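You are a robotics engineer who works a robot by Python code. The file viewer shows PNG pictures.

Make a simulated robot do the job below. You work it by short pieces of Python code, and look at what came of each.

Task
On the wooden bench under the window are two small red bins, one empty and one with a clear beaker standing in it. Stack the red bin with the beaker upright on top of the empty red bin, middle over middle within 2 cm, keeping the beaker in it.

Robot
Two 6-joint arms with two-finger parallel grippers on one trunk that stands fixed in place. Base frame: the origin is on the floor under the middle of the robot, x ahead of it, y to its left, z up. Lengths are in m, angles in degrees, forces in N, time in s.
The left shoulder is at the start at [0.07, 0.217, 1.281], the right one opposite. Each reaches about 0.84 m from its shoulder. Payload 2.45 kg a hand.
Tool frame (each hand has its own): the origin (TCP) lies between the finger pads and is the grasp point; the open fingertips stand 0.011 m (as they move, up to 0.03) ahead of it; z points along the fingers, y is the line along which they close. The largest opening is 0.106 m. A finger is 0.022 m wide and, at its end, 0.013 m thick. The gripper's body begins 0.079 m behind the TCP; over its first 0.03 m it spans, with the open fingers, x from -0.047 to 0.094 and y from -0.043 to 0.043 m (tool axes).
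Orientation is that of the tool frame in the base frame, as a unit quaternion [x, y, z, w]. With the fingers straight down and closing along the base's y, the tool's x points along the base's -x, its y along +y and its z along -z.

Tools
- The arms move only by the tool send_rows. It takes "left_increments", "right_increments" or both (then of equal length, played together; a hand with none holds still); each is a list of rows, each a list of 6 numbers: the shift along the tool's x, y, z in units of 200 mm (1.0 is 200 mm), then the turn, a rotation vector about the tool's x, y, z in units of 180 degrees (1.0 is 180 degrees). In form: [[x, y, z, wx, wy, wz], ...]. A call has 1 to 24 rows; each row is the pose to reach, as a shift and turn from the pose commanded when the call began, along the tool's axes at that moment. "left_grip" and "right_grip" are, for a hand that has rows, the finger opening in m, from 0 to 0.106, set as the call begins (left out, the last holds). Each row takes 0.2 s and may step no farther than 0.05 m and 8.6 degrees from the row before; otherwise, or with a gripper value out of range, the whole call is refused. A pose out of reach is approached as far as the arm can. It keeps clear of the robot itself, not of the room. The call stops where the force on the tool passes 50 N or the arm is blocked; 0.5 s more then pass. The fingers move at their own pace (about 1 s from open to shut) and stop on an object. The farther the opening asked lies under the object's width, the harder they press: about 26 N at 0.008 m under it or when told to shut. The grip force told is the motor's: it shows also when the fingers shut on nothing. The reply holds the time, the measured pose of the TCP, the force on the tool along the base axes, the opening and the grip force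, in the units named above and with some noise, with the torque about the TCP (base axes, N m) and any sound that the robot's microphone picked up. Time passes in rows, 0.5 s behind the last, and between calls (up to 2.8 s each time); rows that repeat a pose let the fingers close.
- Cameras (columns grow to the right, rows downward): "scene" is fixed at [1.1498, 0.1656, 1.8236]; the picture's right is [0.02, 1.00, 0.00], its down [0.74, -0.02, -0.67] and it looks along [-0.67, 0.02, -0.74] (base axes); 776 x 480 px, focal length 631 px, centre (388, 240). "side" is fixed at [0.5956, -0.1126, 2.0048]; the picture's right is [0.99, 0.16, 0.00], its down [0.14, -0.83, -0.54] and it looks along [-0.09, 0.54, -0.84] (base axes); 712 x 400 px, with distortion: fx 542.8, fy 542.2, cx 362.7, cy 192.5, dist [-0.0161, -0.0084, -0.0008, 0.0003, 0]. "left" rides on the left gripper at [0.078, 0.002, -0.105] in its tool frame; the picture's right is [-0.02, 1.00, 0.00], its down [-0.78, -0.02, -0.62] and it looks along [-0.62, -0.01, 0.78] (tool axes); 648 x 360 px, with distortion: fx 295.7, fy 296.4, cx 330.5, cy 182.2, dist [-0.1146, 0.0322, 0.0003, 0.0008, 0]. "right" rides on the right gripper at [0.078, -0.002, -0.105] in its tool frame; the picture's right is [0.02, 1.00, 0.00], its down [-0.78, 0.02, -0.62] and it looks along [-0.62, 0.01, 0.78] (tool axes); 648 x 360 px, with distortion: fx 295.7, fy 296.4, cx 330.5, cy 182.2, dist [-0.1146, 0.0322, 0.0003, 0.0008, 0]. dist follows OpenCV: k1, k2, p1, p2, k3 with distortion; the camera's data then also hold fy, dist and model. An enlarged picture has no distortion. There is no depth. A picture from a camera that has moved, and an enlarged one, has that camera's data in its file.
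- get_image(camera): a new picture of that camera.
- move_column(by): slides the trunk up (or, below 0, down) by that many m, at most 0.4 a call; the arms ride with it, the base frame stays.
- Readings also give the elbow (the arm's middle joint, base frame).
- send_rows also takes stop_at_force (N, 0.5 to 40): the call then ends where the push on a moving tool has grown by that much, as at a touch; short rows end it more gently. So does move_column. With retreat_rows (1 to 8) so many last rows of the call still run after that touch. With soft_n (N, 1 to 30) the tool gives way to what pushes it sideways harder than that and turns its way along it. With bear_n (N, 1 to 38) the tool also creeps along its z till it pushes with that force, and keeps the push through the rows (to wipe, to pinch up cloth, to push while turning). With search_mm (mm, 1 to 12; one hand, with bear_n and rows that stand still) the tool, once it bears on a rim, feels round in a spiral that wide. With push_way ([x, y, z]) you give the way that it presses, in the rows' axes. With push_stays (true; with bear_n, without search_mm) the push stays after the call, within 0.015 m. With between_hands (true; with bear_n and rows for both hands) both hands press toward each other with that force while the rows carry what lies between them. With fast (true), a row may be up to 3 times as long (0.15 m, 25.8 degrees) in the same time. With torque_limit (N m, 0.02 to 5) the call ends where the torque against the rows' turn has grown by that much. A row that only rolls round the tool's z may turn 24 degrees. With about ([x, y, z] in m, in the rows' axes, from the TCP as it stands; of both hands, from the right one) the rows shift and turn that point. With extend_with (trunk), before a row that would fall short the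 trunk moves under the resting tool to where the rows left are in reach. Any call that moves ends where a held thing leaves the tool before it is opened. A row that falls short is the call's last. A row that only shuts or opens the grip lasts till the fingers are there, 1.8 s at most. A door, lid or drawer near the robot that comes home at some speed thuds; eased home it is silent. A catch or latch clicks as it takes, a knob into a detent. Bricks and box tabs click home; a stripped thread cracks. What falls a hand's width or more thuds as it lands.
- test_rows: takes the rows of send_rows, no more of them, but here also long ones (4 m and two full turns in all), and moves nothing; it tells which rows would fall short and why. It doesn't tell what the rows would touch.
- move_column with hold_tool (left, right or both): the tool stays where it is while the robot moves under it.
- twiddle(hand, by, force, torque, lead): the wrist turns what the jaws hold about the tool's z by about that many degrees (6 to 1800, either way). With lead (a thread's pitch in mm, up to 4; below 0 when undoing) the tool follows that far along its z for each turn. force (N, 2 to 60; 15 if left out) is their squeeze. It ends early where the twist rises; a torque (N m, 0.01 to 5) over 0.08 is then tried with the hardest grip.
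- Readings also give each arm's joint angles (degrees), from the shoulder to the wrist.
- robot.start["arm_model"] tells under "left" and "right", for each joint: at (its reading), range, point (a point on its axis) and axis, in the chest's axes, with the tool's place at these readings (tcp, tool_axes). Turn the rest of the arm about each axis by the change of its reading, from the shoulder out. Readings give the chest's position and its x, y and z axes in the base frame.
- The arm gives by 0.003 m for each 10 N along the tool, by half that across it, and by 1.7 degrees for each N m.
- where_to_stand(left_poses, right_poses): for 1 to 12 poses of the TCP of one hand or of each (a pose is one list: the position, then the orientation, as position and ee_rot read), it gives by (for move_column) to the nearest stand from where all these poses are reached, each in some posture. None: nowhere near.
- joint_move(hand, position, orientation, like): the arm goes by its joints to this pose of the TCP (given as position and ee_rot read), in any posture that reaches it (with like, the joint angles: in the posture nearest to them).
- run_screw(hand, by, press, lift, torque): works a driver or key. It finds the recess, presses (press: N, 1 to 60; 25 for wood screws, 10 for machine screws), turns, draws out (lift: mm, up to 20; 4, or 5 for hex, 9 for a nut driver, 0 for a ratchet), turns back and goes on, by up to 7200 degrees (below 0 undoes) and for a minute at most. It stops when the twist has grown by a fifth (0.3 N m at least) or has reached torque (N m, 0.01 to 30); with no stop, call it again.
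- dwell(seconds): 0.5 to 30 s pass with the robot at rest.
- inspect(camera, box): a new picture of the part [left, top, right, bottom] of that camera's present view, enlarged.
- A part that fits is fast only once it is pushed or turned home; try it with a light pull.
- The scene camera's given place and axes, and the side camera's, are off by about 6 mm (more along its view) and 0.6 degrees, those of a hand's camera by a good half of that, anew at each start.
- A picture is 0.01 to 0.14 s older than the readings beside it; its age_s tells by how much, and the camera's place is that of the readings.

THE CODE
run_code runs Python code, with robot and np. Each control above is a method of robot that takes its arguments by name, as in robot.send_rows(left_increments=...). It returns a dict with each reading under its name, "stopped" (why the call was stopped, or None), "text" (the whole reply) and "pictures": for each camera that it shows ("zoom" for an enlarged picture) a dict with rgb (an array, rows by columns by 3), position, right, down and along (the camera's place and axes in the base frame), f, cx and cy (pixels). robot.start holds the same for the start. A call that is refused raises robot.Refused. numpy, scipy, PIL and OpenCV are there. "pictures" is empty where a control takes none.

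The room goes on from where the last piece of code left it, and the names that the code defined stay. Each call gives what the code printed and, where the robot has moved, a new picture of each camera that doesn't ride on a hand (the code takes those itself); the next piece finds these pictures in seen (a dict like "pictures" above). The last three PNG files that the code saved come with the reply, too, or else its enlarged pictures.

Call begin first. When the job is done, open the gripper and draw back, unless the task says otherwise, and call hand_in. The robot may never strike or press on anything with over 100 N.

Request:
begin()

```text
The code runs in /workdir/runs/start0.
clock: 0.0
left_position: [0.3595, 0.4414, 1.346]
left_ee_rot: [0.001, 1.0, 0.0, -0.001]
left_ft_force: [-0.2, 1.0, 0.3]
left_ft_torque: [0.02, 0.02, -0.01]
left_gripper_width: 0.1062
left_finger_force: 0.1
left_joint angles: [16.7, 129.8, 0.0, 96.4, 131.1, -102.5, 5.0]
left_elbow: [0.043, 0.4476, 1.4723]
right_position: [0.641, -0.216, 1.0277]
right_ee_rot: [-0.001, 1.0, -0.001, -0.001]
right_ft_force: [0.1, -0.4, 0.3]
right_ft_torque: [0.0, 0.01, -0.01]
right_gripper_width: 0.106
right_finger_force: 0.0
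right_joint angles: [55.5, 0.0, 0.0, 58.9, 0.0, -114.3, 0.0]
right_elbow: [0.3321, -0.2166, 1.1364]
trunk travel left (down, up): [-0.754, 0.186]
chest position: [0.0028, 0.0017, 1.2847]
chest axes: [[1.0, 0.0, -0.0029], [0.0, 1.0, -0.0011], [0.0029, 0.0011, 1.0]]
at 0 s; pictures: scene, side
```

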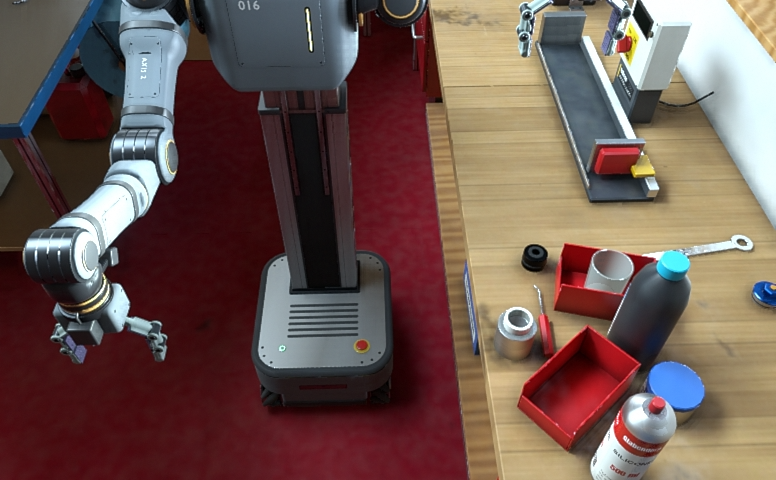

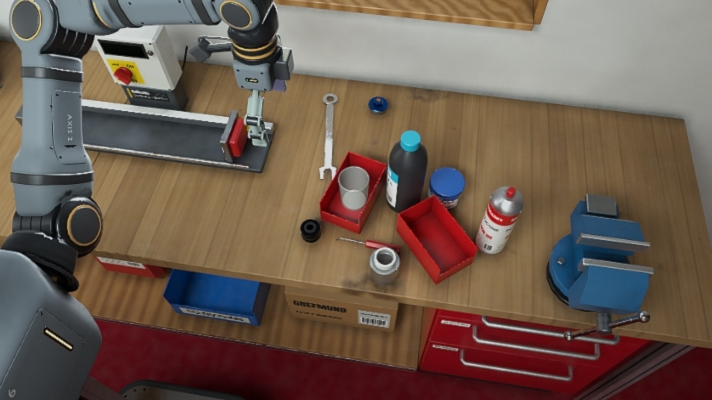

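```python
import numpy as np, cv2
from PIL import Image
print(robot.start.keys())
print(robot.start['arm_model'])
for k,v in robot.start['pictures'].items():
    print(k,{a:b for a,b in v.items() if a!='rgb'})
r=robot.inspect(camera='scene',box=[490,220,720,480])
z1=r['pictures']['zoom']; print({a:b for a,b in z1.items() if a!='rgb'}, z1['rgb'].shape)
Image.fromarray(z1['rgb']).save('a.png')
r=robot.inspect(camera='side',box=[290,120,530,300])
z2=r['pictures']['zoom']; print({a:b for a,b in z2.items() if a!='rgb'}, z2['rgb'].shape)
Image.fromarray(z2['rgb']).save('b.png')
r=robot.get_image(camera='left')
print(r['text'])
Image.fromarray(r['pictures']['left']['rgb']).save('c.png')
```

```text
dict_keys(['stopped', 'text', 'clock', 'left_position', 'left_ee_rot', 'left_ft_force', 'left_ft_torque', 'left_gripper_width', 'left_finger_force', 'left_joint angles', 'left_elbow', 'right_position', 'right_ee_rot', 'right_ft_force', 'right_ft_torque', 'right_gripper_width', 'right_finger_force', 'right_joint angles', 'right_elbow', 'trunk travel left (down, up)', 'chest position', 'chest axes', 'pictures', 'arm_model'])
{'left': {'at': [16.73, 129.84, 0.0, 96.39, 131.05, -102.45, 4.96], 'range': [[-66.0, 170.0], [-23.0, 147.0], [0.0, 0.0], [2.0, 144.0], [-164.0, 164.0], [-115.0, 55.0], [-172.0, 172.0]], 'point': [[0.0663, 0.1463, -0.0032], [0.0663, 0.2153, -0.0031], [0.0496, 0.2838, 0.0517], [0.0392, 0.4436, 0.1881], [0.1371, 0.4574, 0.2299], [0.3501, 0.4386, 0.2782], [0.3504, 0.4387, 0.2232]], 'axis': [[0.0, -1.0, -0.0011], [0.9568, -0.0003, 0.2907], [0.0, 0.0, 0.0], [0.2232, 0.6414, -0.734], [-0.9716, 0.0857, -0.2206], [-0.0873, -0.9962, -0.0023], [-0.0053, -0.0019, 1.0]], 'slides': [False, False, False, False, False, False, False], 'tcp': [0.3512, 0.439, 0.0612], 'tool_axes':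 [[-1.0, 0.0009, -0.0053], [0.0009, 1.0, 0.0019], [0.0053, 0.0019, -1.0]]}, 'right': {'at': [55.45, 0.01, 0.0, 58.92, 0.02, -114.27, 0.01], 'range': [[-66.0, 170.0], [-23.0, 147.0], [0.0, 0.0], [2.0, 144.0], [-164.0, 164.0], [-115.0, 55.0], [-172.0, 172.0]], 'point': [[0.0663, -0.149, -0.0035], [0.0663, -0.218, -0.0036], [0.14, -0.218, -0.054], [0.3286, -0.2179, -0.1472], [0.4347, -0.218, -0.1313], [0.6342, -0.2181, -0.0402], [0.6344, -0.218, -0.0952]], 'axis': [[0.0, -1.0, -0.0011], [-0.5647, 0.0009, -0.8253], [0.0, 0.0, 0.0], [-0.0002, -1.0, -0.0009], [0.9096, -0.0005, 0.4154], [0.0, -1.0, -0.0012], [0.0047, 0.0012, -1.0]], 'slides': [False, False, False, False, False, False, False], 'tcp': [0.6352, -0.2178, -0.2572], 'tool_axes': [[-1.0, 0.0002, -0.0047], [0.0002, 1.0, 0.0012], [0.0047, 0.0012, -1.0]]}}
scene {'position': array([1.1498, 0.1656, 1.8236]), 'right': array([0.0242, 0.9997, 0.    ]), 'down': array([ 0.7417, -0.018 , -0.6705]), 'along': array([-0.6703,  0.0162, -0.7419]), 'f': 631.1, 'cx': 388.0, 'cy': 240.0, 'age_s': 0.105}
right {'position': array([ 0.5646, -0.2157,  1.1312]), 'right': array([-0.0212,  0.9998, -0.001 ]), 'down': array([0.7836, 0.0172, 0.621 ]), 'along': array([ 0.6208,  0.0124, -0.7838]), 'f': 295.7, 'cx': 330.5, 'cy': 182.2, 'fy': 296.4, 'dist': array([-0.1146,  0.0322,  0.0003,  0.0008,  0.    ]), 'model': 'radial', 'age_s': 0.018}
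left {'position': array([0.2819, 0.4444, 1.4506]), 'right': array([ 2.320e-02,  9.997e-01, -4.000e-04]), 'down': array([ 0.7831, -0.0179,  0.6215]), 'along': array([ 0.6213, -0.0147, -0.7834]), 'f': 295.7, 'cx': 330.5, 'cy': 182.2, 'fy': 296.4, 'dist': array([-0.1146,  0.0322,  0.0003,  0.0008,  0.    ]), 'model': 'radial', 'age_s': 0.035}
side {'position': array([ 0.5956, -0.1126,  2.0048]), 'right': array([0.9866, 0.163 , 0.    ]), 'down': array([ 0.1368, -0.8283, -0.5432]), 'along': array([-0.0885,  0.536 , -0.8396]), 'f': 542.8, 'cx': 362.7, 'cy': 192.5, 'fy': 542.2, 'dist': array([-0.0161, -0.0084, -0.0008,  0.0003,  0.    ]), 'model': 'radial', 'age_s': 0.089}
{'position': array([1.1498, 0.1656, 1.8236]), 'right': array([0.0242, 0.9997, 0.    ]), 'down': array([ 0.7417, -0.018 , -0.6705]), 'along': array([-0.6703,  0.0162, -0.7419]), 'f': 1165.0, 'cx': 59.7, 'cy': 36.9, 'age_s': 0.105} (480, 776, 3)
{'position': array([ 0.5956, -0.1126,  2.0048]), 'right': array([0.9866, 0.163 , 0.    ]), 'down': array([ 0.1368, -0.8283, -0.5432]), 'along': array([-0.0885,  0.536 , -0.8396]), 'f': 1195.7, 'cx': 251.4, 'cy': 159.9, 'age_s': 0.089} (398, 712, 3)
taken
at 0 s; pictures: a.png, b.png, c.png
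```

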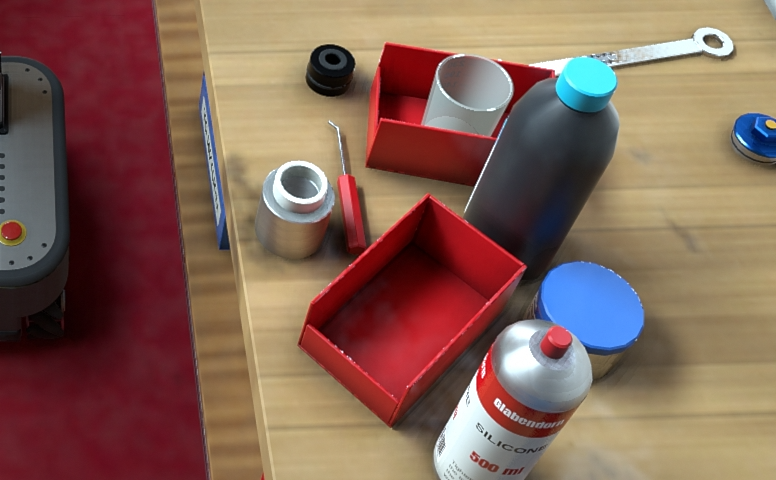

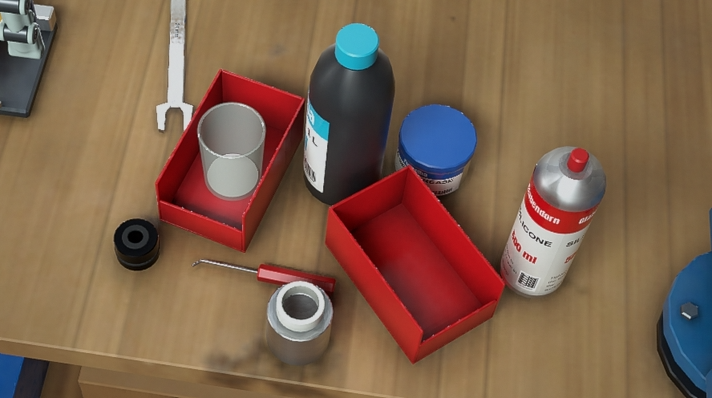

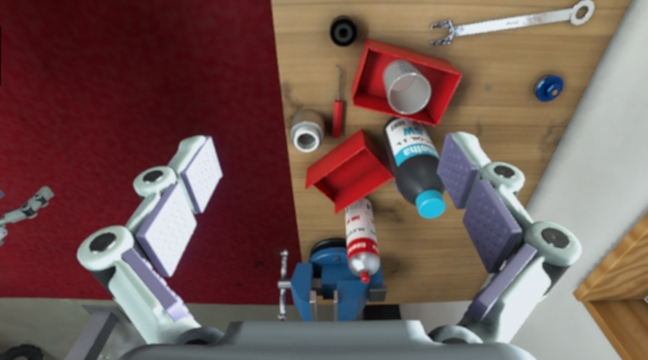

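```python
from scipy.spatial.transform import Rotation as R
def ray(p,u,v):
    fx=p['f'];fy=p.get('fy',fx)
    if p.get('dist') is not None:
        K=np.array([[fx,0,p['cx']],[0,fy,p['cy']],[0,0,1]])
        x,y=cv2.undistortPointsIter(np.array([[[u,v]]],float),K,np.array(p['dist'],float),None,None,(3,100,1e-9))[0,0]
    else:
        x=(u-p['cx'])/fx;y=(v-p['cy'])/fy
    d=x*np.array(p['right'])+y*np.array(p['down'])+np.array(p['along'])
    return np.array(p['position']),d/np.linalg.norm(d)
def proj(p,X):
    X=np.atleast_2d(X)-np.array(p['position'])
    c=X@np.array([p['right'],p['down'],p['along']]).T
    x=c[:,0]/c[:,2];y=c[:,1]/c[:,2]
    if p.get('dist') is not None:
        k1,k2,p1,p2,k3=p['dist'];r2=x*x+y*y
        s=1+k1*r2+k2*r2**2+k3*r2**3
        x,y=x*s+2*p1*x*y+p2*(r2+2*x*x),y*s+p1*(r2+2*y*y)+2*p2*x*y
    return np.c_[x*p['f']+p['cx'],y*p.get('fy',p['f'])+p['cy']]
def tri(*obs):
    A=np.zeros((3,3));b=np.zeros(3);rs=[]
    for p,u,v in obs:
        o,d=ray(p,u,v);M=np.eye(3)-np.outer(d,d);A+=M;b+=M@o;rs.append((o,M))
    X=np.linalg.solve(A,b)
    return X,[round(np.linalg.norm(M@(X-o))*1000,1) for o,M in rs]
def onz(p,u,v,z):
    o,d=ray(p,u,v);return o+d*(z-o[2])/d[2]
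np.set_printoptions(precision=4,suppress=True)
pairs={'A back far':((387,43),(221,69)),'A bottom front':((366,166),(244,251)),'Abackbottle':((554,70),(304,98)),
'B1':((428,195),(329,207)),'B2':((526,266),(410,165)),'B front R':((392,427),(494,313)),'B front L':((299,343),(415,362)),'cap':((587,76),(357,40)),'spray':((558,336),(579,155)),'blue':((590,305),(438,136)),'steel':((301,182),(301,301)),'blk':((331,58),(135,236)),'beaker':((474,82),(232,129))}
for k,(a,b) in pairs.items(): print(k,*tri((z1,*a),(z2,*b)))
zs={}
zs['sA']=robot.inspect(camera='scene',box=[540,230,680,330])['pictures']['zoom']
zs['sB']=robot.inspect(camera='scene',box=[500,315,670,460])['pictures']['zoom']
zs['dA']=robot.inspect(camera='side',box=[300,145,420,240])['pictures']['zoom']
zs['dB']=robot.inspect(camera='side',box=[380,190,500,290])['pictures']['zoom']
def save(name,*ims):
    H=sum(i.shape[0] for i in ims);W=max(i.shape[1] for i in ims)
    o=np.zeros((H,W,3),np.uint8);y=0
    for i in ims:o[y:y+i.shape[0],:i.shape[1]]=i;y+=i.shape[0]
    Image.fromarray(o).save(name)
save('a.png',zs['sA']['rgb'],zs['sB']['rgb']);save('b.png',zs['dA']['rgb'],zs['dB']['rgb'])
```

```text
A back far [0.4782 0.4956 1.1124] [np.float64(48.5), np.float64(48.5)]
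A bottom front [0.4899 0.48   0.8979] [np.float64(0.2), np.float64(0.2)]
Abackbottle [0.5328 0.5787 1.076 ] [np.float64(16.8), np.float64(16.8)]
B1 [0.5729 0.5047 0.9692] [np.float64(0.8), np.float64(0.8)]
B2 [0.6482 0.5676 0.9719] [np.float64(0.4), np.float64(0.4)]
B front R [0.7528 0.4488 0.9004] [np.float64(1.0), np.float64(1.0)]
B front L [0.6779 0.3828 0.9024] [np.float64(0.3), np.float64(0.3)]
cap [0.579  0.5871 1.1365] [np.float64(0.7), np.float64(0.7)]
spray [0.7875 0.5048 1.1187] [np.float64(0.5), np.float64(0.5)]
blue [0.6753 0.6196 0.9538] [np.float64(0.6), np.float64(0.6)]
steel [0.56   0.3938 0.9746] [np.float64(0.9), np.float64(0.9)]
blk [0.3802 0.4599 0.9329] [np.float64(0.6), np.float64(0.6)]
beaker [0.463  0.5684 0.9907] [np.float64(0.4), np.float64(0.4)]
at 0 s; pictures: a.png, b.png
```

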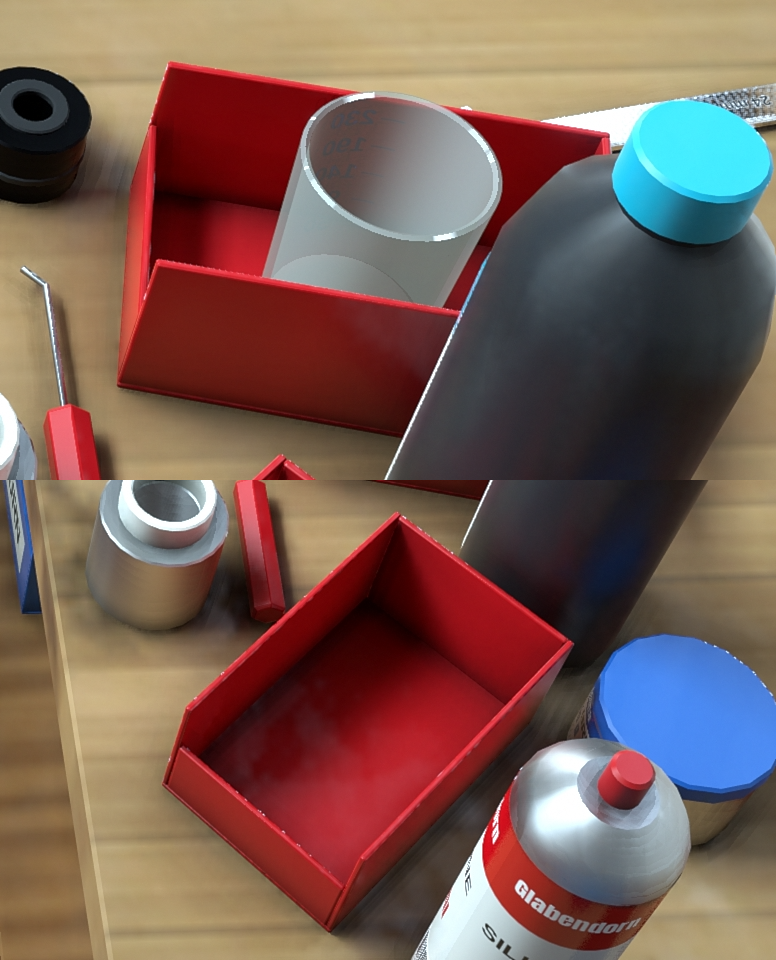

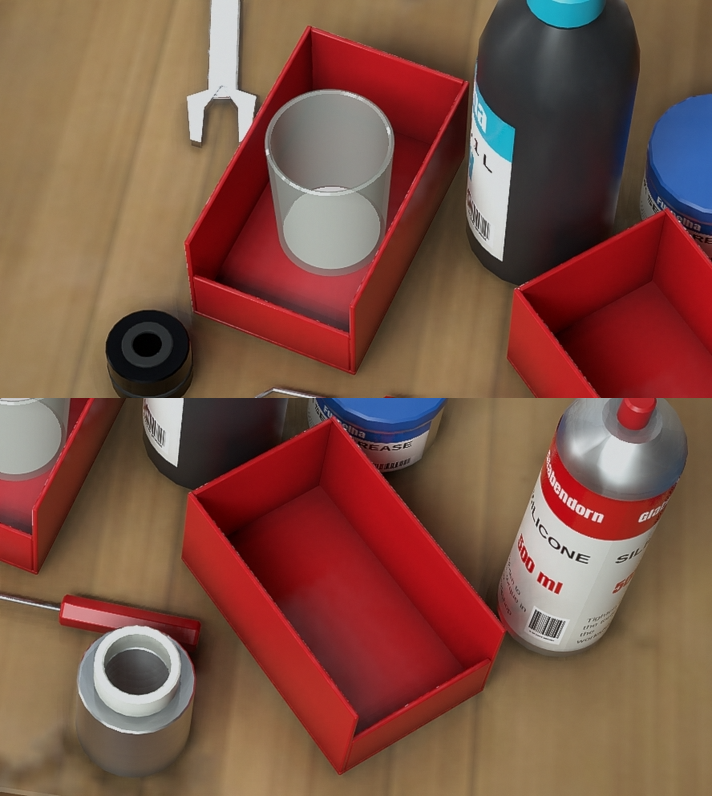

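```python
def T(n,*o):
    X,e=tri(*o);print(n,X,[float(a) for a in e]);return X
A_fl=T('A fl top',(zs['sA'],169,63),(zs['dA'],186,243))
A_bl=T('A bl top',(zs['sA'],608,134),(zs['dA'],309,26))
A_fr=T('A fr top',(zs['sA'],157,261),(zs['dA'],353,304))
A_frb=T('A fr bot',(zs['sA'],118,386),(zs['dA'],355,373))
A_br=onz(zs['dA'],467,82,A_bl[2]);print(A_br)
B_bl=T('B bl',(zs['sB'],398,33),(zs['dB'],189,95))
B_br=T('B br',(zs['sB'],573,162),(zs['dB'],334,19))
B_fl=T('B fl',(zs['sB'],186,229),(zs['dB'],355,317))
B_fr=T('B fr',(zs['sB'],361,377),(zs['dB'],505,232))
B_flb=T('B flb',(zs['sB'],163,305),(zs['dB'],340,376))
B_frb=T('B frb',(zs['sB'],331,452),(zs['dB'],484,290))
bk=T('beaker',(zs['sA'],401,166),(zs['dA'],330,141))
n=np.linalg.norm
print('A',n(A_fl-A_bl),n(A_fr-A_br),n(A_fl-A_fr),n(A_bl-A_br),np.degrees(np.arctan2(*(A_bl-A_fl)[1::-1])))
print('B',n(B_fl-B_bl),n(B_fr-B_br),n(B_fl-B_fr),n(B_bl-B_br),np.degrees(np.arctan2(*(B_bl-B_fl)[1::-1])))
print('cA',(A_fl+A_bl+A_fr+A_br)/4,'cB',(B_fl+B_bl+B_fr+B_br)/4)
print('beaker dia',n(onz(zs['dA'],265,141,bk[2])-onz(zs['dA'],395,141,bk[2])))
zz=robot.inspect(camera='scene',box=[30,260,190,380])['pictures']['zoom']
zz2=robot.inspect(camera='side',box=[190,30,330,160])['pictures']['zoom']
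save('a.png',zz['rgb'],zz2['rgb'])
```

```text
A fl top [0.3955 0.5034 0.9717] [0.1, 0.1]
A bl top [0.4347 0.6578 0.9716] [0.4, 0.4]
A fr top [0.4903 0.4792 0.9731] [0.5, 0.5]
A fr bot [0.491  0.4794 0.8979] [0.1, 0.1]
[0.5292 0.633  0.9716]
B bl [0.5729 0.5045 0.9704] [0.0, 0.0]
B br [0.6479 0.568  0.9715] [0.6, 0.6]
B fl [0.6764 0.3837 0.9697] [1.2, 1.2]
B fr [0.751  0.4462 0.9718] [0.5, 0.5]
B flb [0.6767 0.3834 0.896 ] [0.1, 0.1]
B frb [0.7523 0.4483 0.8971] [0.0, 0.0]
beaker [0.4626 0.569  0.9895] [0.0, 0.0]
A 0.1593069708412681 0.15868111281549008 0.09790177691833134 0.09769225538119337 75.76410540882594
B 0.1591173890868776 0.1596334489005433 0.09732350584383563 0.0982913346440661 130.59386930796288
cA [0.4624 0.5683 0.972 ] cB [0.662  0.4756 0.9709]
beaker dia 0.07043140163358258
at 0 s; pictures: a.png
```

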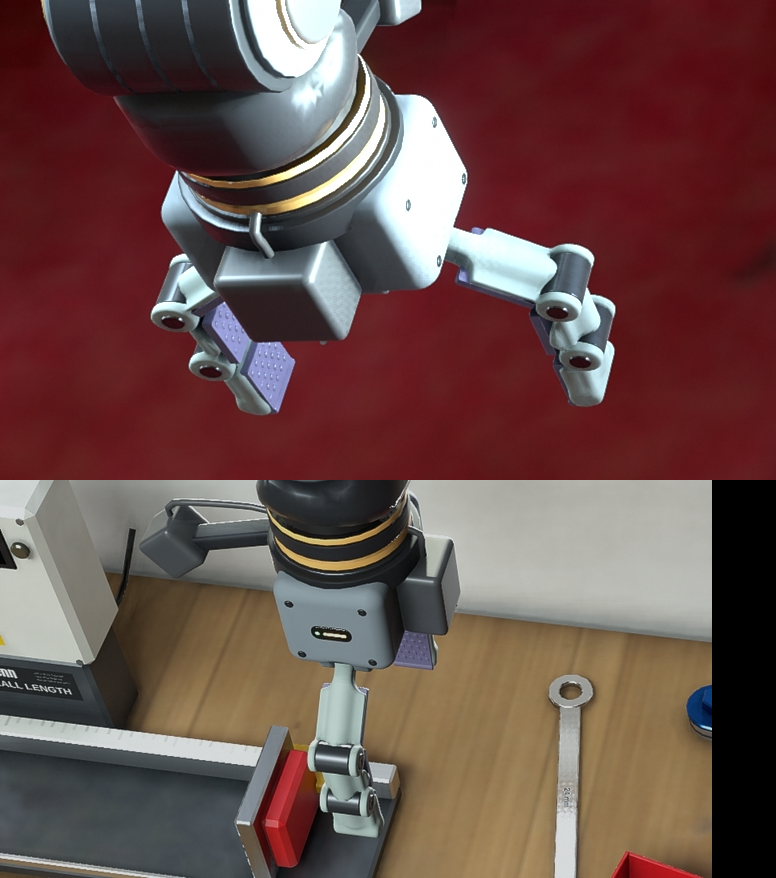

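```python
def Rdown(yaw):
    return R.from_euler('z',yaw,degrees=True)*R.from_quat([0,1,0,0])
state={'r':robot.start}
def pose():
    r=state['r'];return np.array(r['left_position']),R.from_quat(r['left_ee_rot'])
def mkrows(p1,R1,step=0.02,astep=5,n=None,ease=True):
    p0,R0=pose()
    d=R0.inv().apply(np.array(p1)-p0);w=(R0.inv()*R1).as_rotvec()
    k=max(np.linalg.norm(d)/step,np.degrees(np.linalg.norm(w))/astep)
    if n is None:n=int(min(24,max(2,np.ceil(k*(1.5 if ease else 1)))))
    t=np.arange(1,n+1)/n
    if ease:t=t*t*(3-2*t)
    return [list(map(float,np.r_[d*s/0.2,w*s/np.pi])) for s in t]
def show(r):
    print('t',r['clock'],'stop',r['stopped'],'p',np.array(r['left_position']),'F',r['left_ft_force'],'T',r['left_ft_torque'],'w',r['left_gripper_width'],r['left_finger_force'])
    Rr=R.from_quat(r['left_ee_rot'])*R.from_quat([0,1,0,0]).inv()
    print('   ypr',Rr.as_euler('ZYX',degrees=True).round(2),'q',r['left_joint angles'],'elbow',r['left_elbow'],'chest',r.get('chest position'))
    for l in r['text'].split('\n'):
        if any(s in l.lower() for s in('sound','short','heard','thud')):print('   !!',l)
def go(p1,R1,grip=None,step=0.02,astep=5,n=None,ease=True,hold=0,**kw):
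    rows=mkrows(p1,R1,step,astep,n,ease);rows+= [rows[-1]]*min(hold,24-len(rows))
    if grip is not None:kw['left_grip']=grip
    r=robot.send_rows(left_increments=rows,**kw);state['r']=r;show(r);return r
def axes(yaw):
    a=np.radians(yaw);return np.array([np.cos(a),np.sin(a),0]),np.array([np.sin(a),-np.cos(a),0])
cA=np.array([0.4624,0.5683,0.9715]);yA=75.8
cB=np.array([0.662,0.4756,0.971]);yB=130.6
aA,rA=axes(yA);aB,rB=axes(yB)
def P(p,yaw):return list(map(float,np.r_[p,Rdown(yaw).as_quat()]))
Z=np.array([0,0,1.])
for name,p,y in [('A mid',cA-0.02*Z,yA),('B mid',cB+0.055*Z,yB),('A pinch',cA+0.045*aA-0.048*rA-0.015*Z,yA),('B pinch',cB+0.045*aB-0.048*rB+0.06*Z,yB),('B pinch hi',cB+0.045*aB-0.048*rB+0.14*Z,yB)]:
    print(name,p,robot.where_to_stand(left_poses=[P(p,y)])['text'])
    print('   ',robot.test_rows(left_increments=mkrows(p,Rdown(y),n=12,ease=False))['text'])
```

```text
A mid [0.4624 0.5683 0.9515] by: -0.1
    left hand would fall short: row 5, 6, 7 (row 5: the arm can't take that pose from this posture; short by 0.013 m and 2.0 degrees; another posture of the arm reaches the last pose; with extend_with the robot looks for a place from which the rows are in reach)
B mid [0.662  0.4756 1.026 ] by: None
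    left hand would fall short: row 8, 9, 10, 11, 12 (row 8: joint 2 at its end (1 is at the shoulder); short by 0.005 m and 1.0 degrees; no clear posture reaches the last pose from here; it does with the tool turned by [20.0, -23.0, 0.0] degrees about the base axes; with extend_with the robot looks for a place from which the rows are in reach)
A pinch [0.4269 0.6237 0.9565] by: -0.1
    left hand would fall short: row 4, 5, 6, 7, 8, 9, 10, 11, 12 (row 4: joint 5 at its end (1 is at the shoulder); short by 0.022 m and 4.0 degrees; another posture of the arm reaches the last pose; with extend_with the robot looks for a place from which the rows are in reach)
B pinch [0.5963 0.4785 1.031 ] by: 0.0
    left hand would fall short: row 11, 12 (row 11: joint 2 at its end (1 is at the shoulder); short by 0.01 m and 3.0 degrees; another posture of the arm reaches the last pose; with extend_with the robot looks for a place from which the rows are in reach)
B pinch hi [0.5963 0.4785 1.111 ] by: 0.1
    left hand would fall short: row 11, 12 (row 11: joint 2 at its end (1 is at the shoulder); short by 0.016 m and 5.0 degrees; the last pose is in reach with the trunk moved by 0.05 m; with extend_with the robot looks for a place from which the rows are in reach)
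at 0 s; pictures: scene, side
```

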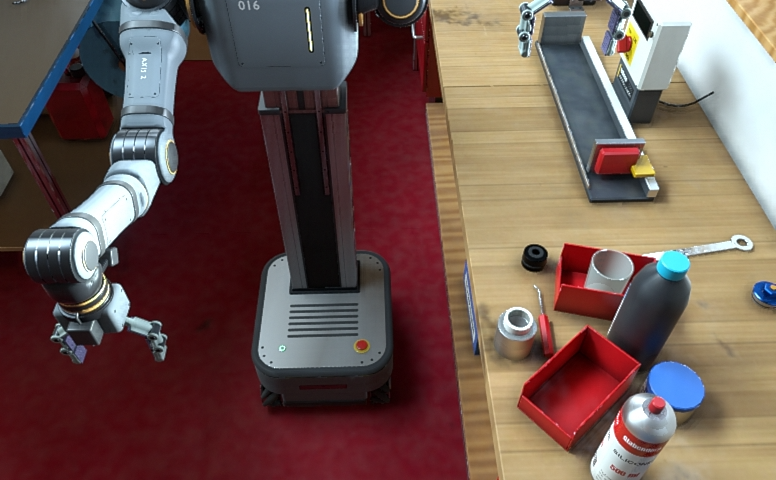

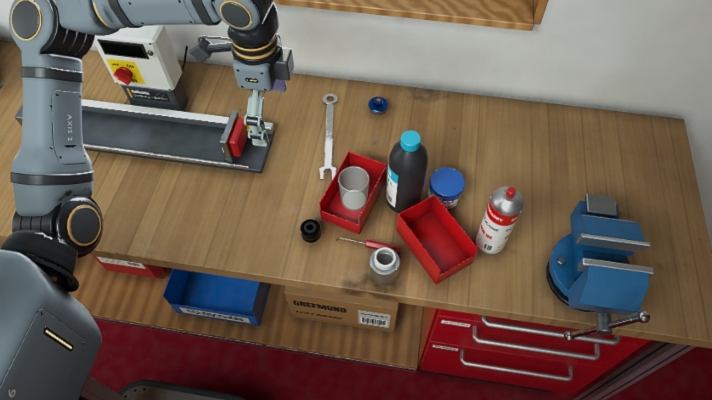

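```python
from scipy.optimize import least_squares
M=robot.start['arm_model']['left']
at=np.array(M['at']);rg=np.array(M['range']);pts=np.array(M['point']);axs=np.array(M['axis'])
C0=np.array(robot.start['chest position']);CA=np.array(robot.start['chest axes']).T
idx=[0,1,3,4,5,6]
def rot(a,t):
    K=np.array([[0,-a[2],a[1]],[a[2],0,-a[0]],[-a[1],a[0],0]]);return np.eye(3)+np.sin(t)*K+(1-np.cos(t))*K@K
def fk(q,dz=0,allp=False):
    Rm=np.eye(3);t=np.zeros(3);ps=[]
    for i,qi in zip(idx,q):
        ps.append(CA@(Rm@pts[i]+t)+C0+dz*Z)
        Ri=rot(axs[i]/np.linalg.norm(axs[i]),np.radians(qi-at[i]));ti=pts[i]-Ri@pts[i]
        t=Rm@ti+t;Rm=Rm@Ri
    p=CA@(Rm@np.array(M['tcp'])+t)+C0+dz*Z;Ro=CA@Rm@np.array(M['tool_axes']).T
    return (p,Ro,ps) if allp else (p,Ro)
print(fk(at[idx]))
lo,hi=rg[idx,0],rg[idx,1]
def ik(p,Rt,dz,q0):
    Rt=Rt.as_matrix()
    def f(q):
        a,b=fk(q,dz);return np.r_[(a-p),0.1*(b-Rt).ravel()]
    s=least_squares(f,np.clip(q0,lo+1e-3,hi-1e-3),bounds=(lo,hi),max_nfev=60,x_scale=30)
    return s.x,np.linalg.norm(s.fun)
rng=np.random.default_rng(0)
def allik(p,Rt,dz,N=14):
    out=[]
    for _ in range(N):
        q,e=ik(p,Rt,dz,rng.uniform(lo,hi))
        if e<0.001 and not any(np.abs(q-o).max()<3 for o in out):out.append(q)
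    return out
pA=cA+0.045*aA-0.048*rA-0.015*Z;pB=cB+0.045*aB-0.048*rB+0.06*Z
import time;t0=time.time()
for dz in(-0.15,-0.1,-0.05,0,0.05,0.1,0.15):
    print('dz',dz)
    for nme,p,y in(('A',pA,yA),('Aup',pA+0.11*Z,yA),('Bup',pB+0.035*Z,yB),('B',pB,yB)):
        print('  ',nme,[q.round(0).tolist() for q in allik(p,Rdown(y),dz,10)])
print(time.time()-t0)
```

```text
(array([0.3542, 0.4408, 1.3444]), array([[-1.    ,  0.0009,  0.0024],
       [ 0.0009,  1.    ,  0.0008],
       [-0.0024,  0.0008, -1.    ]]))
dz -0.15
   A [[34.0, 68.0, 69.0, 58.0, -114.0, 55.0]]
   Aup [[-17.0, 121.0, 62.0, 125.0, -89.0, 52.0]]
   Bup []
   B []
dz -0.1
   A [[24.0, 69.0, 70.0, 62.0, -106.0, 56.0], [-27.0, 111.0, 70.0, 119.0, -72.0, 56.0]]
   Aup [[-17.0, 116.0, 66.0, 120.0, -85.0, 55.0]]
   Bup []
   B []
dz -0.05
   A [[19.0, 67.0, 69.0, 62.0, -100.0, 56.0], [-37.0, 113.0, 69.0, 125.0, -63.0, 54.0]]
   Aup [[-19.0, 112.0, 69.0, 118.0, -80.0, 56.0]]
   Bup []
   B [[63.0, 30.0, 49.0, 14.0, -115.0, 110.0]]
dz 0
   A [[17.0, 63.0, 66.0, 59.0, -95.0, 54.0], [-50.0, 117.0, 66.0, 135.0, -54.0, 49.0], [-50.0, 117.0, 66.0, -45.0, 54.0, -131.0]]
   Aup [[26.0, 69.0, 70.0, 62.0, -108.0, 56.0], [-25.0, 111.0, 70.0, 118.0, -73.0, 56.0]]
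   Bup [[61.0, 30.0, 49.0, 15.0, -113.0, 110.0]]
   B [[58.0, 29.0, 49.0, 16.0, -109.0, 110.0]]
dz 0.05
   A [[17.0, 58.0, 61.0, 54.0, -90.0, 52.0], [-64.0, 122.0, 61.0, -30.0, 47.0, -138.0]]
   Aup [[20.0, 68.0, 69.0, 63.0, -101.0, 56.0], [-35.0, 112.0, 69.0, 123.0, -65.0, 55.0]]
   Bup [[57.0, 29.0, 48.0, 16.0, -108.0, 111.0]]
   B [[54.0, 29.0, 46.0, 17.0, -103.0, 110.0]]
dz 0.1
   A [[19.0, 53.0, 54.0, 49.0, -85.0, 48.0]]
   Aup [[17.0, 64.0, 67.0, 60.0, -96.0, 55.0], [-47.0, 116.0, 67.0, 133.0, -56.0, 50.0]]
   Bup [[54.0, 28.0, 44.0, 17.0, -101.0, 110.0]]
   B [[53.0, 28.0, 40.0, 16.0, -96.0, 110.0]]
dz 0.15
   A [[24.0, 47.0, 42.0, 43.0, -79.0, 42.0]]
   Aup [[-61.0, 121.0, 62.0, 147.0, -49.0, 44.0], [17.0, 59.0, 62.0, 55.0, -91.0, 52.0]]
   Bup [[53.0, 27.0, 37.0, 16.0, -93.0, 109.0]]
   B [[55.0, 26.0, 27.0, 15.0, -85.0, 108.0]]
24.510648250579834
at 0 s; pictures: none, as the robot has not moved
```

```python
ph=np.array([0.44,0.52,1.21])
qh,e=ik(ph,Rdown(yA),0.15,[25,68,69,60,-105,56]);print(qh,e)
q0=at[idx]
for s in np.linspace(0,1,11):
    p,Ro,ps=fk(q0+(qh-q0)*s,0.15,True);print(round(s,1),p,Ro[:,2],'elb',ps[2],'wr',ps[4])
for u,v in((560,110),(300,75),(200,68)):print('wall foot',onz(robot.start['pictures']['side'],u,v,0.897))
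```

```text
[  17.648    69.0067   90.458    69.1394 -107.8156   76.2492] 2.723302133043107e-06
0.0 [0.3542 0.4408 1.4944] [ 0.0024  0.0008 -1.    ] elb [0.0425 0.4455 1.6222] wr [0.3537 0.4406 1.7114]
0.1 [0.3621 0.4624 1.473 ] [ 0.01    0.0024 -1.    ] elb [0.0496 0.4644 1.5979] wr [0.3599 0.4619 1.69  ]
0.2 [0.3704 0.4816 1.4492] [ 0.0165  0.0035 -0.9999] elb [0.0572 0.4805 1.5719] wr [0.3669 0.4808 1.6662]
0.3 [0.3792 0.498  1.4234] [ 0.0214  0.0042 -0.9998] elb [0.0654 0.4937 1.5445] wr [0.3745 0.4971 1.6404]
0.4 [0.3881 0.5114 1.3958] [ 0.0247  0.0044 -0.9997] elb [0.074  0.5037 1.5158] wr [0.3828 0.5105 1.6127]
0.5 [0.3972 0.5217 1.3667] [ 0.0259  0.0043 -0.9997] elb [0.083  0.5105 1.4864] wr [0.3916 0.5208 1.5836]
0.6 [0.4063 0.5285 1.3363] [ 0.0252  0.0039 -0.9997] elb [0.0922 0.514  1.4565] wr [0.4008 0.5277 1.5532]
0.7 [0.4152 0.5319 1.3051] [ 0.0222  0.0031 -0.9998] elb [0.1016 0.5142 1.4264] wr [0.4104 0.5312 1.5221]
0.8 [0.4239 0.5316 1.2734] [ 0.017   0.0022 -0.9999] elb [0.111  0.511  1.3964] wr [0.4202 0.5312 1.4904]
0.9 [0.4322 0.5276 1.2416] [ 0.0096  0.0012 -1.    ] elb [0.1204 0.5045 1.367 ] wr [0.4301 0.5275 1.4586]
1.0 [0.44 0.52 1.21] [-0. -0. -1.] elb [0.1296 0.4948 1.3385] wr [0.44   0.5201 1.427 ]
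wall foot [0.9616 0.9436 0.897 ]
wall foot [0.2392 0.9567 0.897 ]
wall foot [-0.0499  0.9377  0.897 ]
at 0 s; pictures: none, as the robot has not moved
```

```python
r=robot.move_column(by=0.15);state['r']=r;show(r)
like=[float(x) for x in np.insert(qh,2,0)]
r=robot.joint_move(hand='left',position=list(map(float,ph)),orientation=list(map(float,Rdown(yA).as_quat())),like=like);state['r']=r;show(r)
r=go(ph,Rdown(yA),grip=0.02,n=2,hold=5)
h1=robot.get_image(camera='left')['pictures']['left']
Image.fromarray(h1['rgb']).resize((1296,720),Image.LANCZOS).save('a.png')
def zoomat(cam,X,w,h=None):
    p=robot.start['pictures'][cam] if cam!='left' else robot.get_image(camera='left')['pictures']['left']
    H,W=p['rgb'].shape[:2];h=h or w*H/W
    u,v=proj(p,X)[0];l=np.clip(u-w/2,0,W-w);t=np.clip(v-h/2,0,H-h)
    return robot.inspect(camera=cam,box=[int(l),int(t),int(l+w),int(t+h)])['pictures']['zoom']
g1=zoomat('scene',ph+0.04*Z,260);g2=zoomat('side',ph+0.04*Z,220)
save('b.png',g1['rgb'],g2['rgb'])
```

```text
t 2.5 stop None p [0.3588 0.4409 1.496 ] F [-0.5, -0.5, 0.3] T [0.0, -0.03, 0.05] w 0.1062 0.0
   ypr [-0.11  0.11 -0.11] q [16.8, 129.8, 0.0, 96.5, 131.1, -102.5, 5.1] elbow [0.0404, 0.4429, 1.6237] chest [0.0038, 0.0013, 1.4338]
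t 5.7 stop None p [0.4392 0.5207 1.2105] F [1.3, 0.4, -0.4] T [0.01, -0.01, 0.01] w 0.1062 0.1
   ypr [75.62 -0.23  0.11] q [14.4, 72.0, 0.0, 91.9, 72.2, -104.9, 77.5] elbow [0.1225, 0.4999, 1.3509] chest [0.0032, 0.0026, 1.437]
t 7.2 stop None p [0.4394 0.5201 1.2095] F [-0.2, -0.3, 0.0] T [0.02, 0.0, -0.01] w 0.0204 0.0
   ypr [76.1   0.28 -0.36] q [13.8, 72.6, 0.0, 91.9, 73.4, -104.0, 78.0] elbow [0.1204, 0.5013, 1.3554] chest [0.0035, 0.0026, 1.437]
at 7 s; pictures: scene, side, a.png, b.png
```

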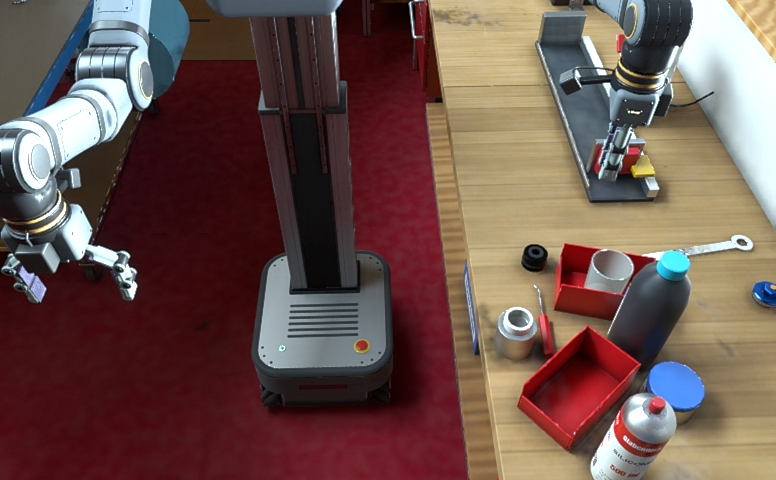

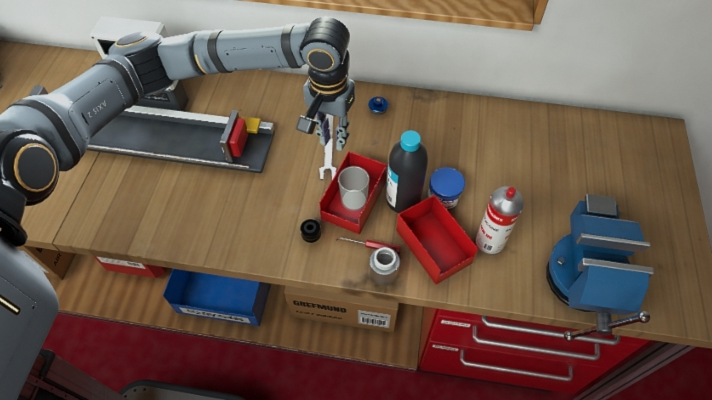

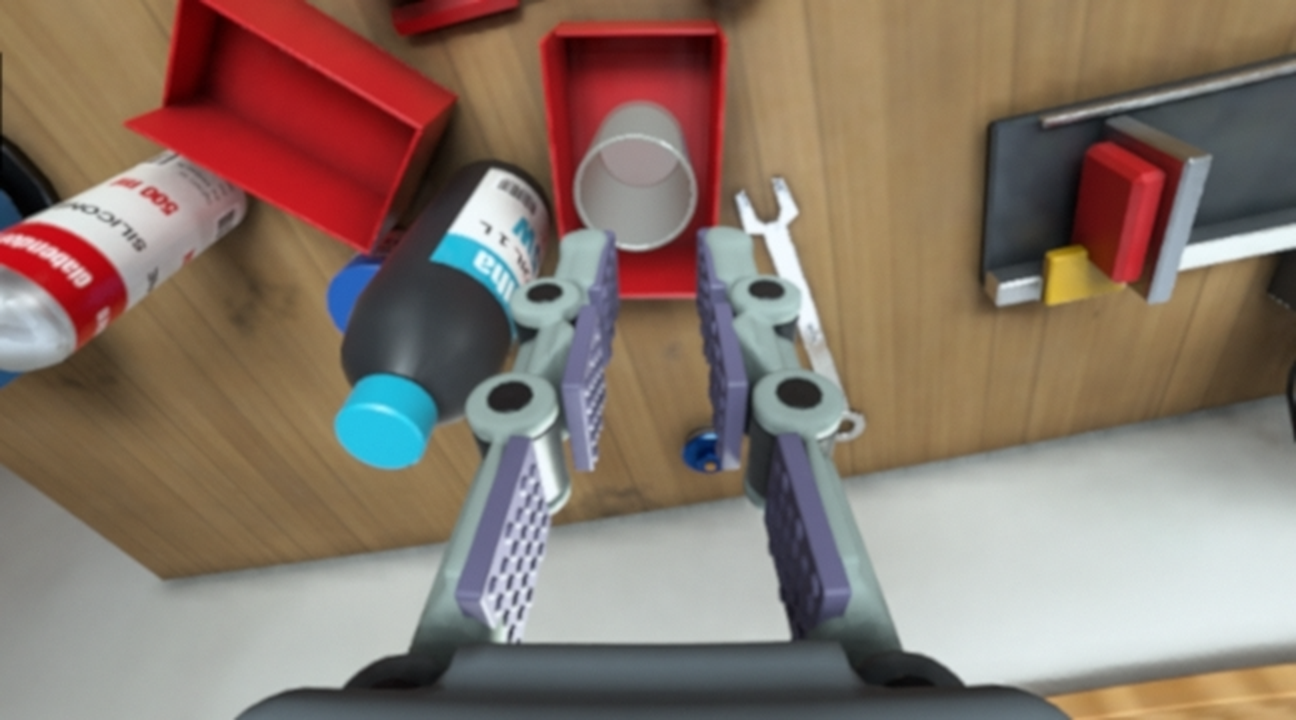

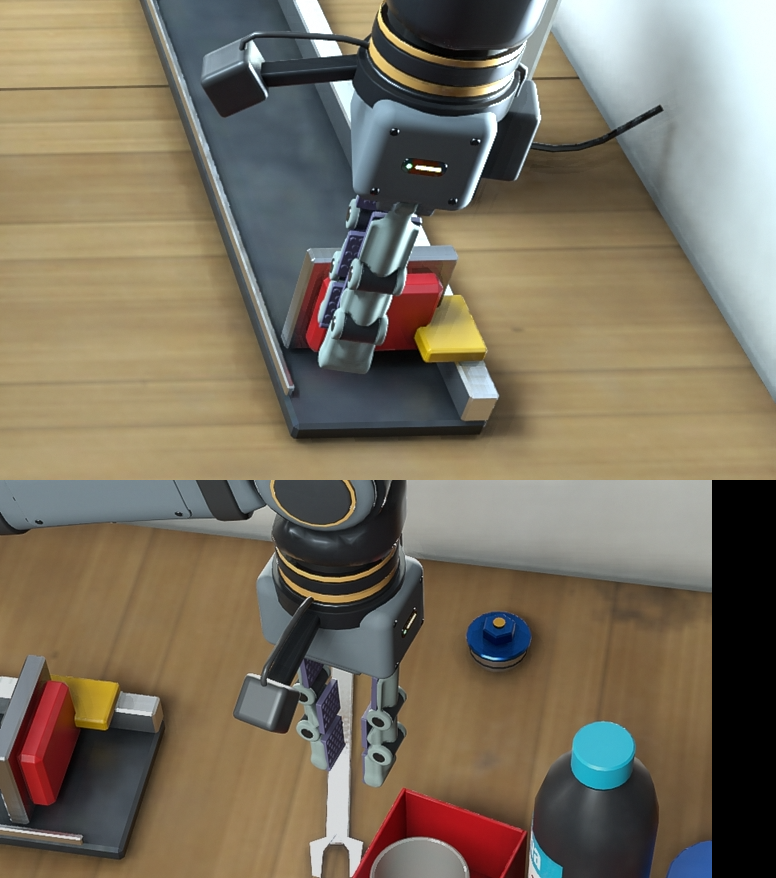

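```python
p0,R0=pose()
def intool(p,u,v,x):
    o,d=ray(p,u,v);o=R0.inv().apply(o-p0);d=R0.inv().apply(d);return o+d*(x-o[0])/d[0]
for nme,u,v,x in(('tipL in',615,233,0.011),('tipL out',562,240,0.011),('tipR in',699,229,0.011),('tipR out',750,235,0.011),('j1 L',545,292,0.013),('j1 L out',512,298,0.013),('j2 L',510,397,0.013),('j2 L out',467,405,0.013),('j1R out',800,296,0.013),('j2R out',846,400,0.013),('pad end',600,300,0.011),('pad2 end',575,385,0.011)):
    print(nme,intool(h1,u/2,v/2,x))
for nme,u,v,z in(('A fl',728,39,0.9715),('A fr',541,42,0.9715),('B bl',458,98,0.971),('B br',367,252,0.971),('B fr',125,124,0.971),('beaker',635,191,0.9895)):
    print(nme,onz(h1,u/2,v/2,z))
print(A_fl,A_fr,B_bl,B_br,B_fr,bk)
hz=robot.inspect(camera='left',box=[240,0,420,160])['pictures']['zoom']
print({a:b for a,b in hz.items() if a!='rgb'})
def box(c,yaw,L=0.1595,W=0.098,H=0.074):
    a,r=axes(yaw);t=[c+a*L/2*i+r*W/2*j for i,j in((-1,-1),(1,-1),(1,1),(-1,1))];return np.array(t+[x-H*Z for x in t])
def overlay(p,ptsl,s=2):
    im=cv2.resize(p['rgb'],None,fx=s,fy=s,interpolation=cv2.INTER_CUBIC)
    for X in ptsl:
        for u,v in proj(p,X):cv2.circle(im,(int(round(u*s)),int(round(v*s))),3,(0,255,0),-1)
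    return im
save('a.png',overlay(hz,[box(cA,yA)]))
```

```text
tipL in [ 0.011  -0.0127  0.0324]
tipL out [ 0.011  -0.0258  0.0292]
tipR in [0.011  0.0086 0.0337]
tipR out [0.011  0.0211 0.0299]
j1 L [ 0.013  -0.0253  0.0011]
j1 L out [ 0.013  -0.0319 -0.0009]
j2 L [ 0.013  -0.026  -0.0319]
j2 L out [ 0.013  -0.0328 -0.0337]
j1R out [ 0.013   0.0273 -0.0022]
j2R out [ 0.013   0.0289 -0.034 ]
pad end [ 0.011  -0.0139  0.0007]
pad2 end [ 0.011  -0.016  -0.0267]
A fl [0.4013 0.5038 0.9715]
A fr [0.4973 0.4789 0.9715]
B bl [0.5531 0.4929 0.971 ]
B br [0.6562 0.5641 0.971 ]
B fr [0.7583 0.4438 0.971 ]
beaker [0.47   0.566  0.9895]
[0.3955 0.5034 0.9717] [0.4903 0.4792 0.9731] [0.5729 0.5045 0.9704] [0.6479 0.568  0.9715] [0.751  0.4462 0.9718] [0.4626 0.569  0.9895]
{'position': array([0.4202, 0.4463, 1.3145]), 'right': array([-0.9655,  0.2603, -0.006 ]), 'down': array([0.2015, 0.7614, 0.6161]), 'along': array([ 0.165 ,  0.5936, -0.7876]), 'f': 625.9, 'cx': 325.4, 'cy': 406.0, 'age_s': 0.026}
at 7 s; pictures: a.png
```

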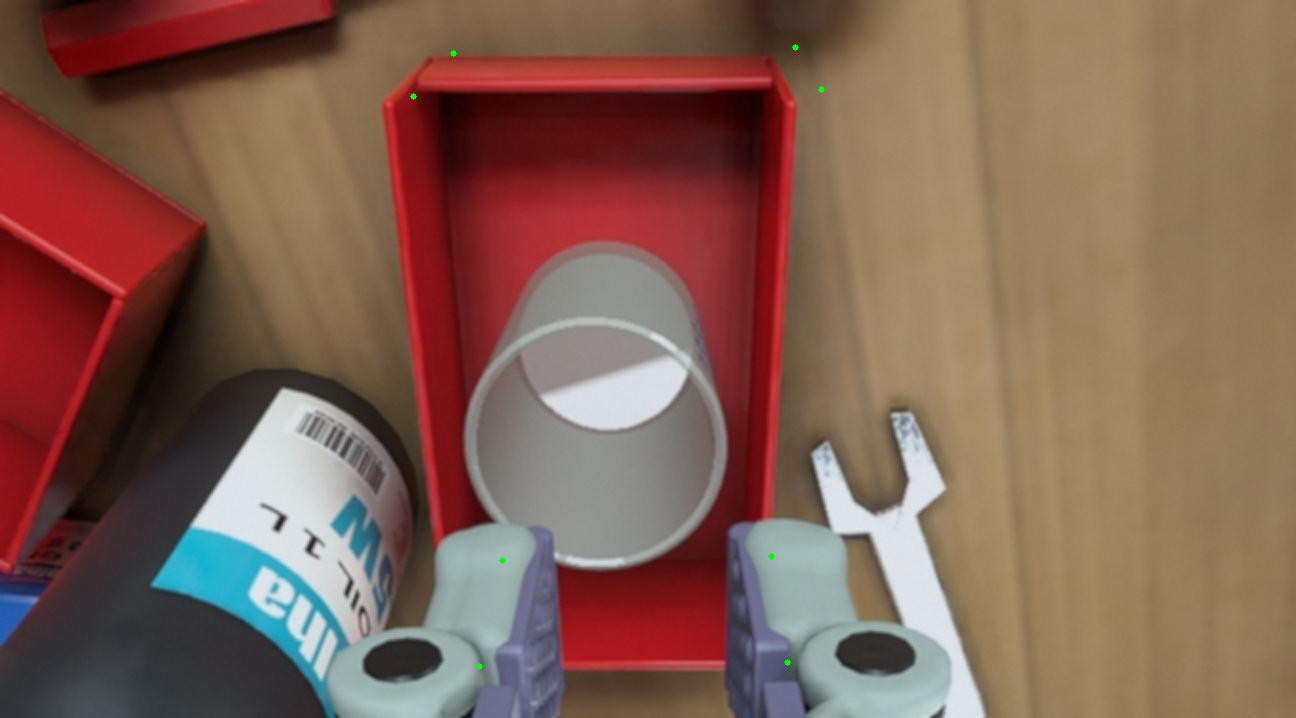

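```python
cA2=cA+np.array([0.003,-0.001,0])
pg=cA2+0.05*aA-0.0477*rA
r=go([pg[0],pg[1],1.19],Rdown(yA),grip=0.018)
r=robot.move_column(by=-0.10);state['r']=r;show(r)
r=go([pg[0],pg[1],1.025],Rdown(yA),step=0.012,hold=2)
def hand(box=None):
    return robot.inspect(camera='left',box=box)['pictures']['zoom'] if box else robot.get_image(camera='left')['pictures']['left']
h2=hand();hz=hand([220,20,440,200])
save('a.png',cv2.resize(h2['rgb'],None,fx=2,fy=2,interpolation=cv2.INTER_CUBIC),cv2.resize(hz['rgb'],None,fx=2,fy=2,interpolation=cv2.INTER_CUBIC))
g1=zoomat('scene',pg+0.01*Z,150);g2=zoomat('side',pg+0.01*Z,130)
save('b.png',g1['rgb'],g2['rgb'])
```

```text
t 9.4 stop None p [0.4321 0.6264 1.1894] F [-0.4, 0.7, -0.5] T [-0.03, -0.02, -0.02] w 0.0176 0.1
   ypr [75.46  0.16 -0.02] q [22.1, 68.6, 0.0, 69.7, 62.7, -103.5, 56.1] elbow [0.1384, 0.4933, 1.3433] chest [0.0036, 0.0031, 1.437]
t 11.3 stop None p [0.4315 0.6269 1.0908] F [0.4, -0.4, -0.5] T [0.03, 0.03, 0.02] w 0.0176 0.1
   ypr [75.46  0.18  0.14] q [23.1, 68.2, 0.0, 69.4, 61.8, -104.4, 55.8] elbow [0.142, 0.493, 1.2391] chest [0.0041, 0.002, 1.3338]
t 14.2 stop None p [0.4338 0.6246 1.0236] F [-0.1, 0.0, 0.6] T [-0.03, 0.07, 0.0] w 0.0176 0.0
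   ypr [75.94 -0.19  0.43] q [18.2, 63.9, 0.0, 66.9, 58.8, -97.1, 55.2] elbow [0.1394, 0.4838, 1.2148] chest [0.0045, 0.0021, 1.3337]
at 14 s; pictures: scene, side, a.png, b.png
```

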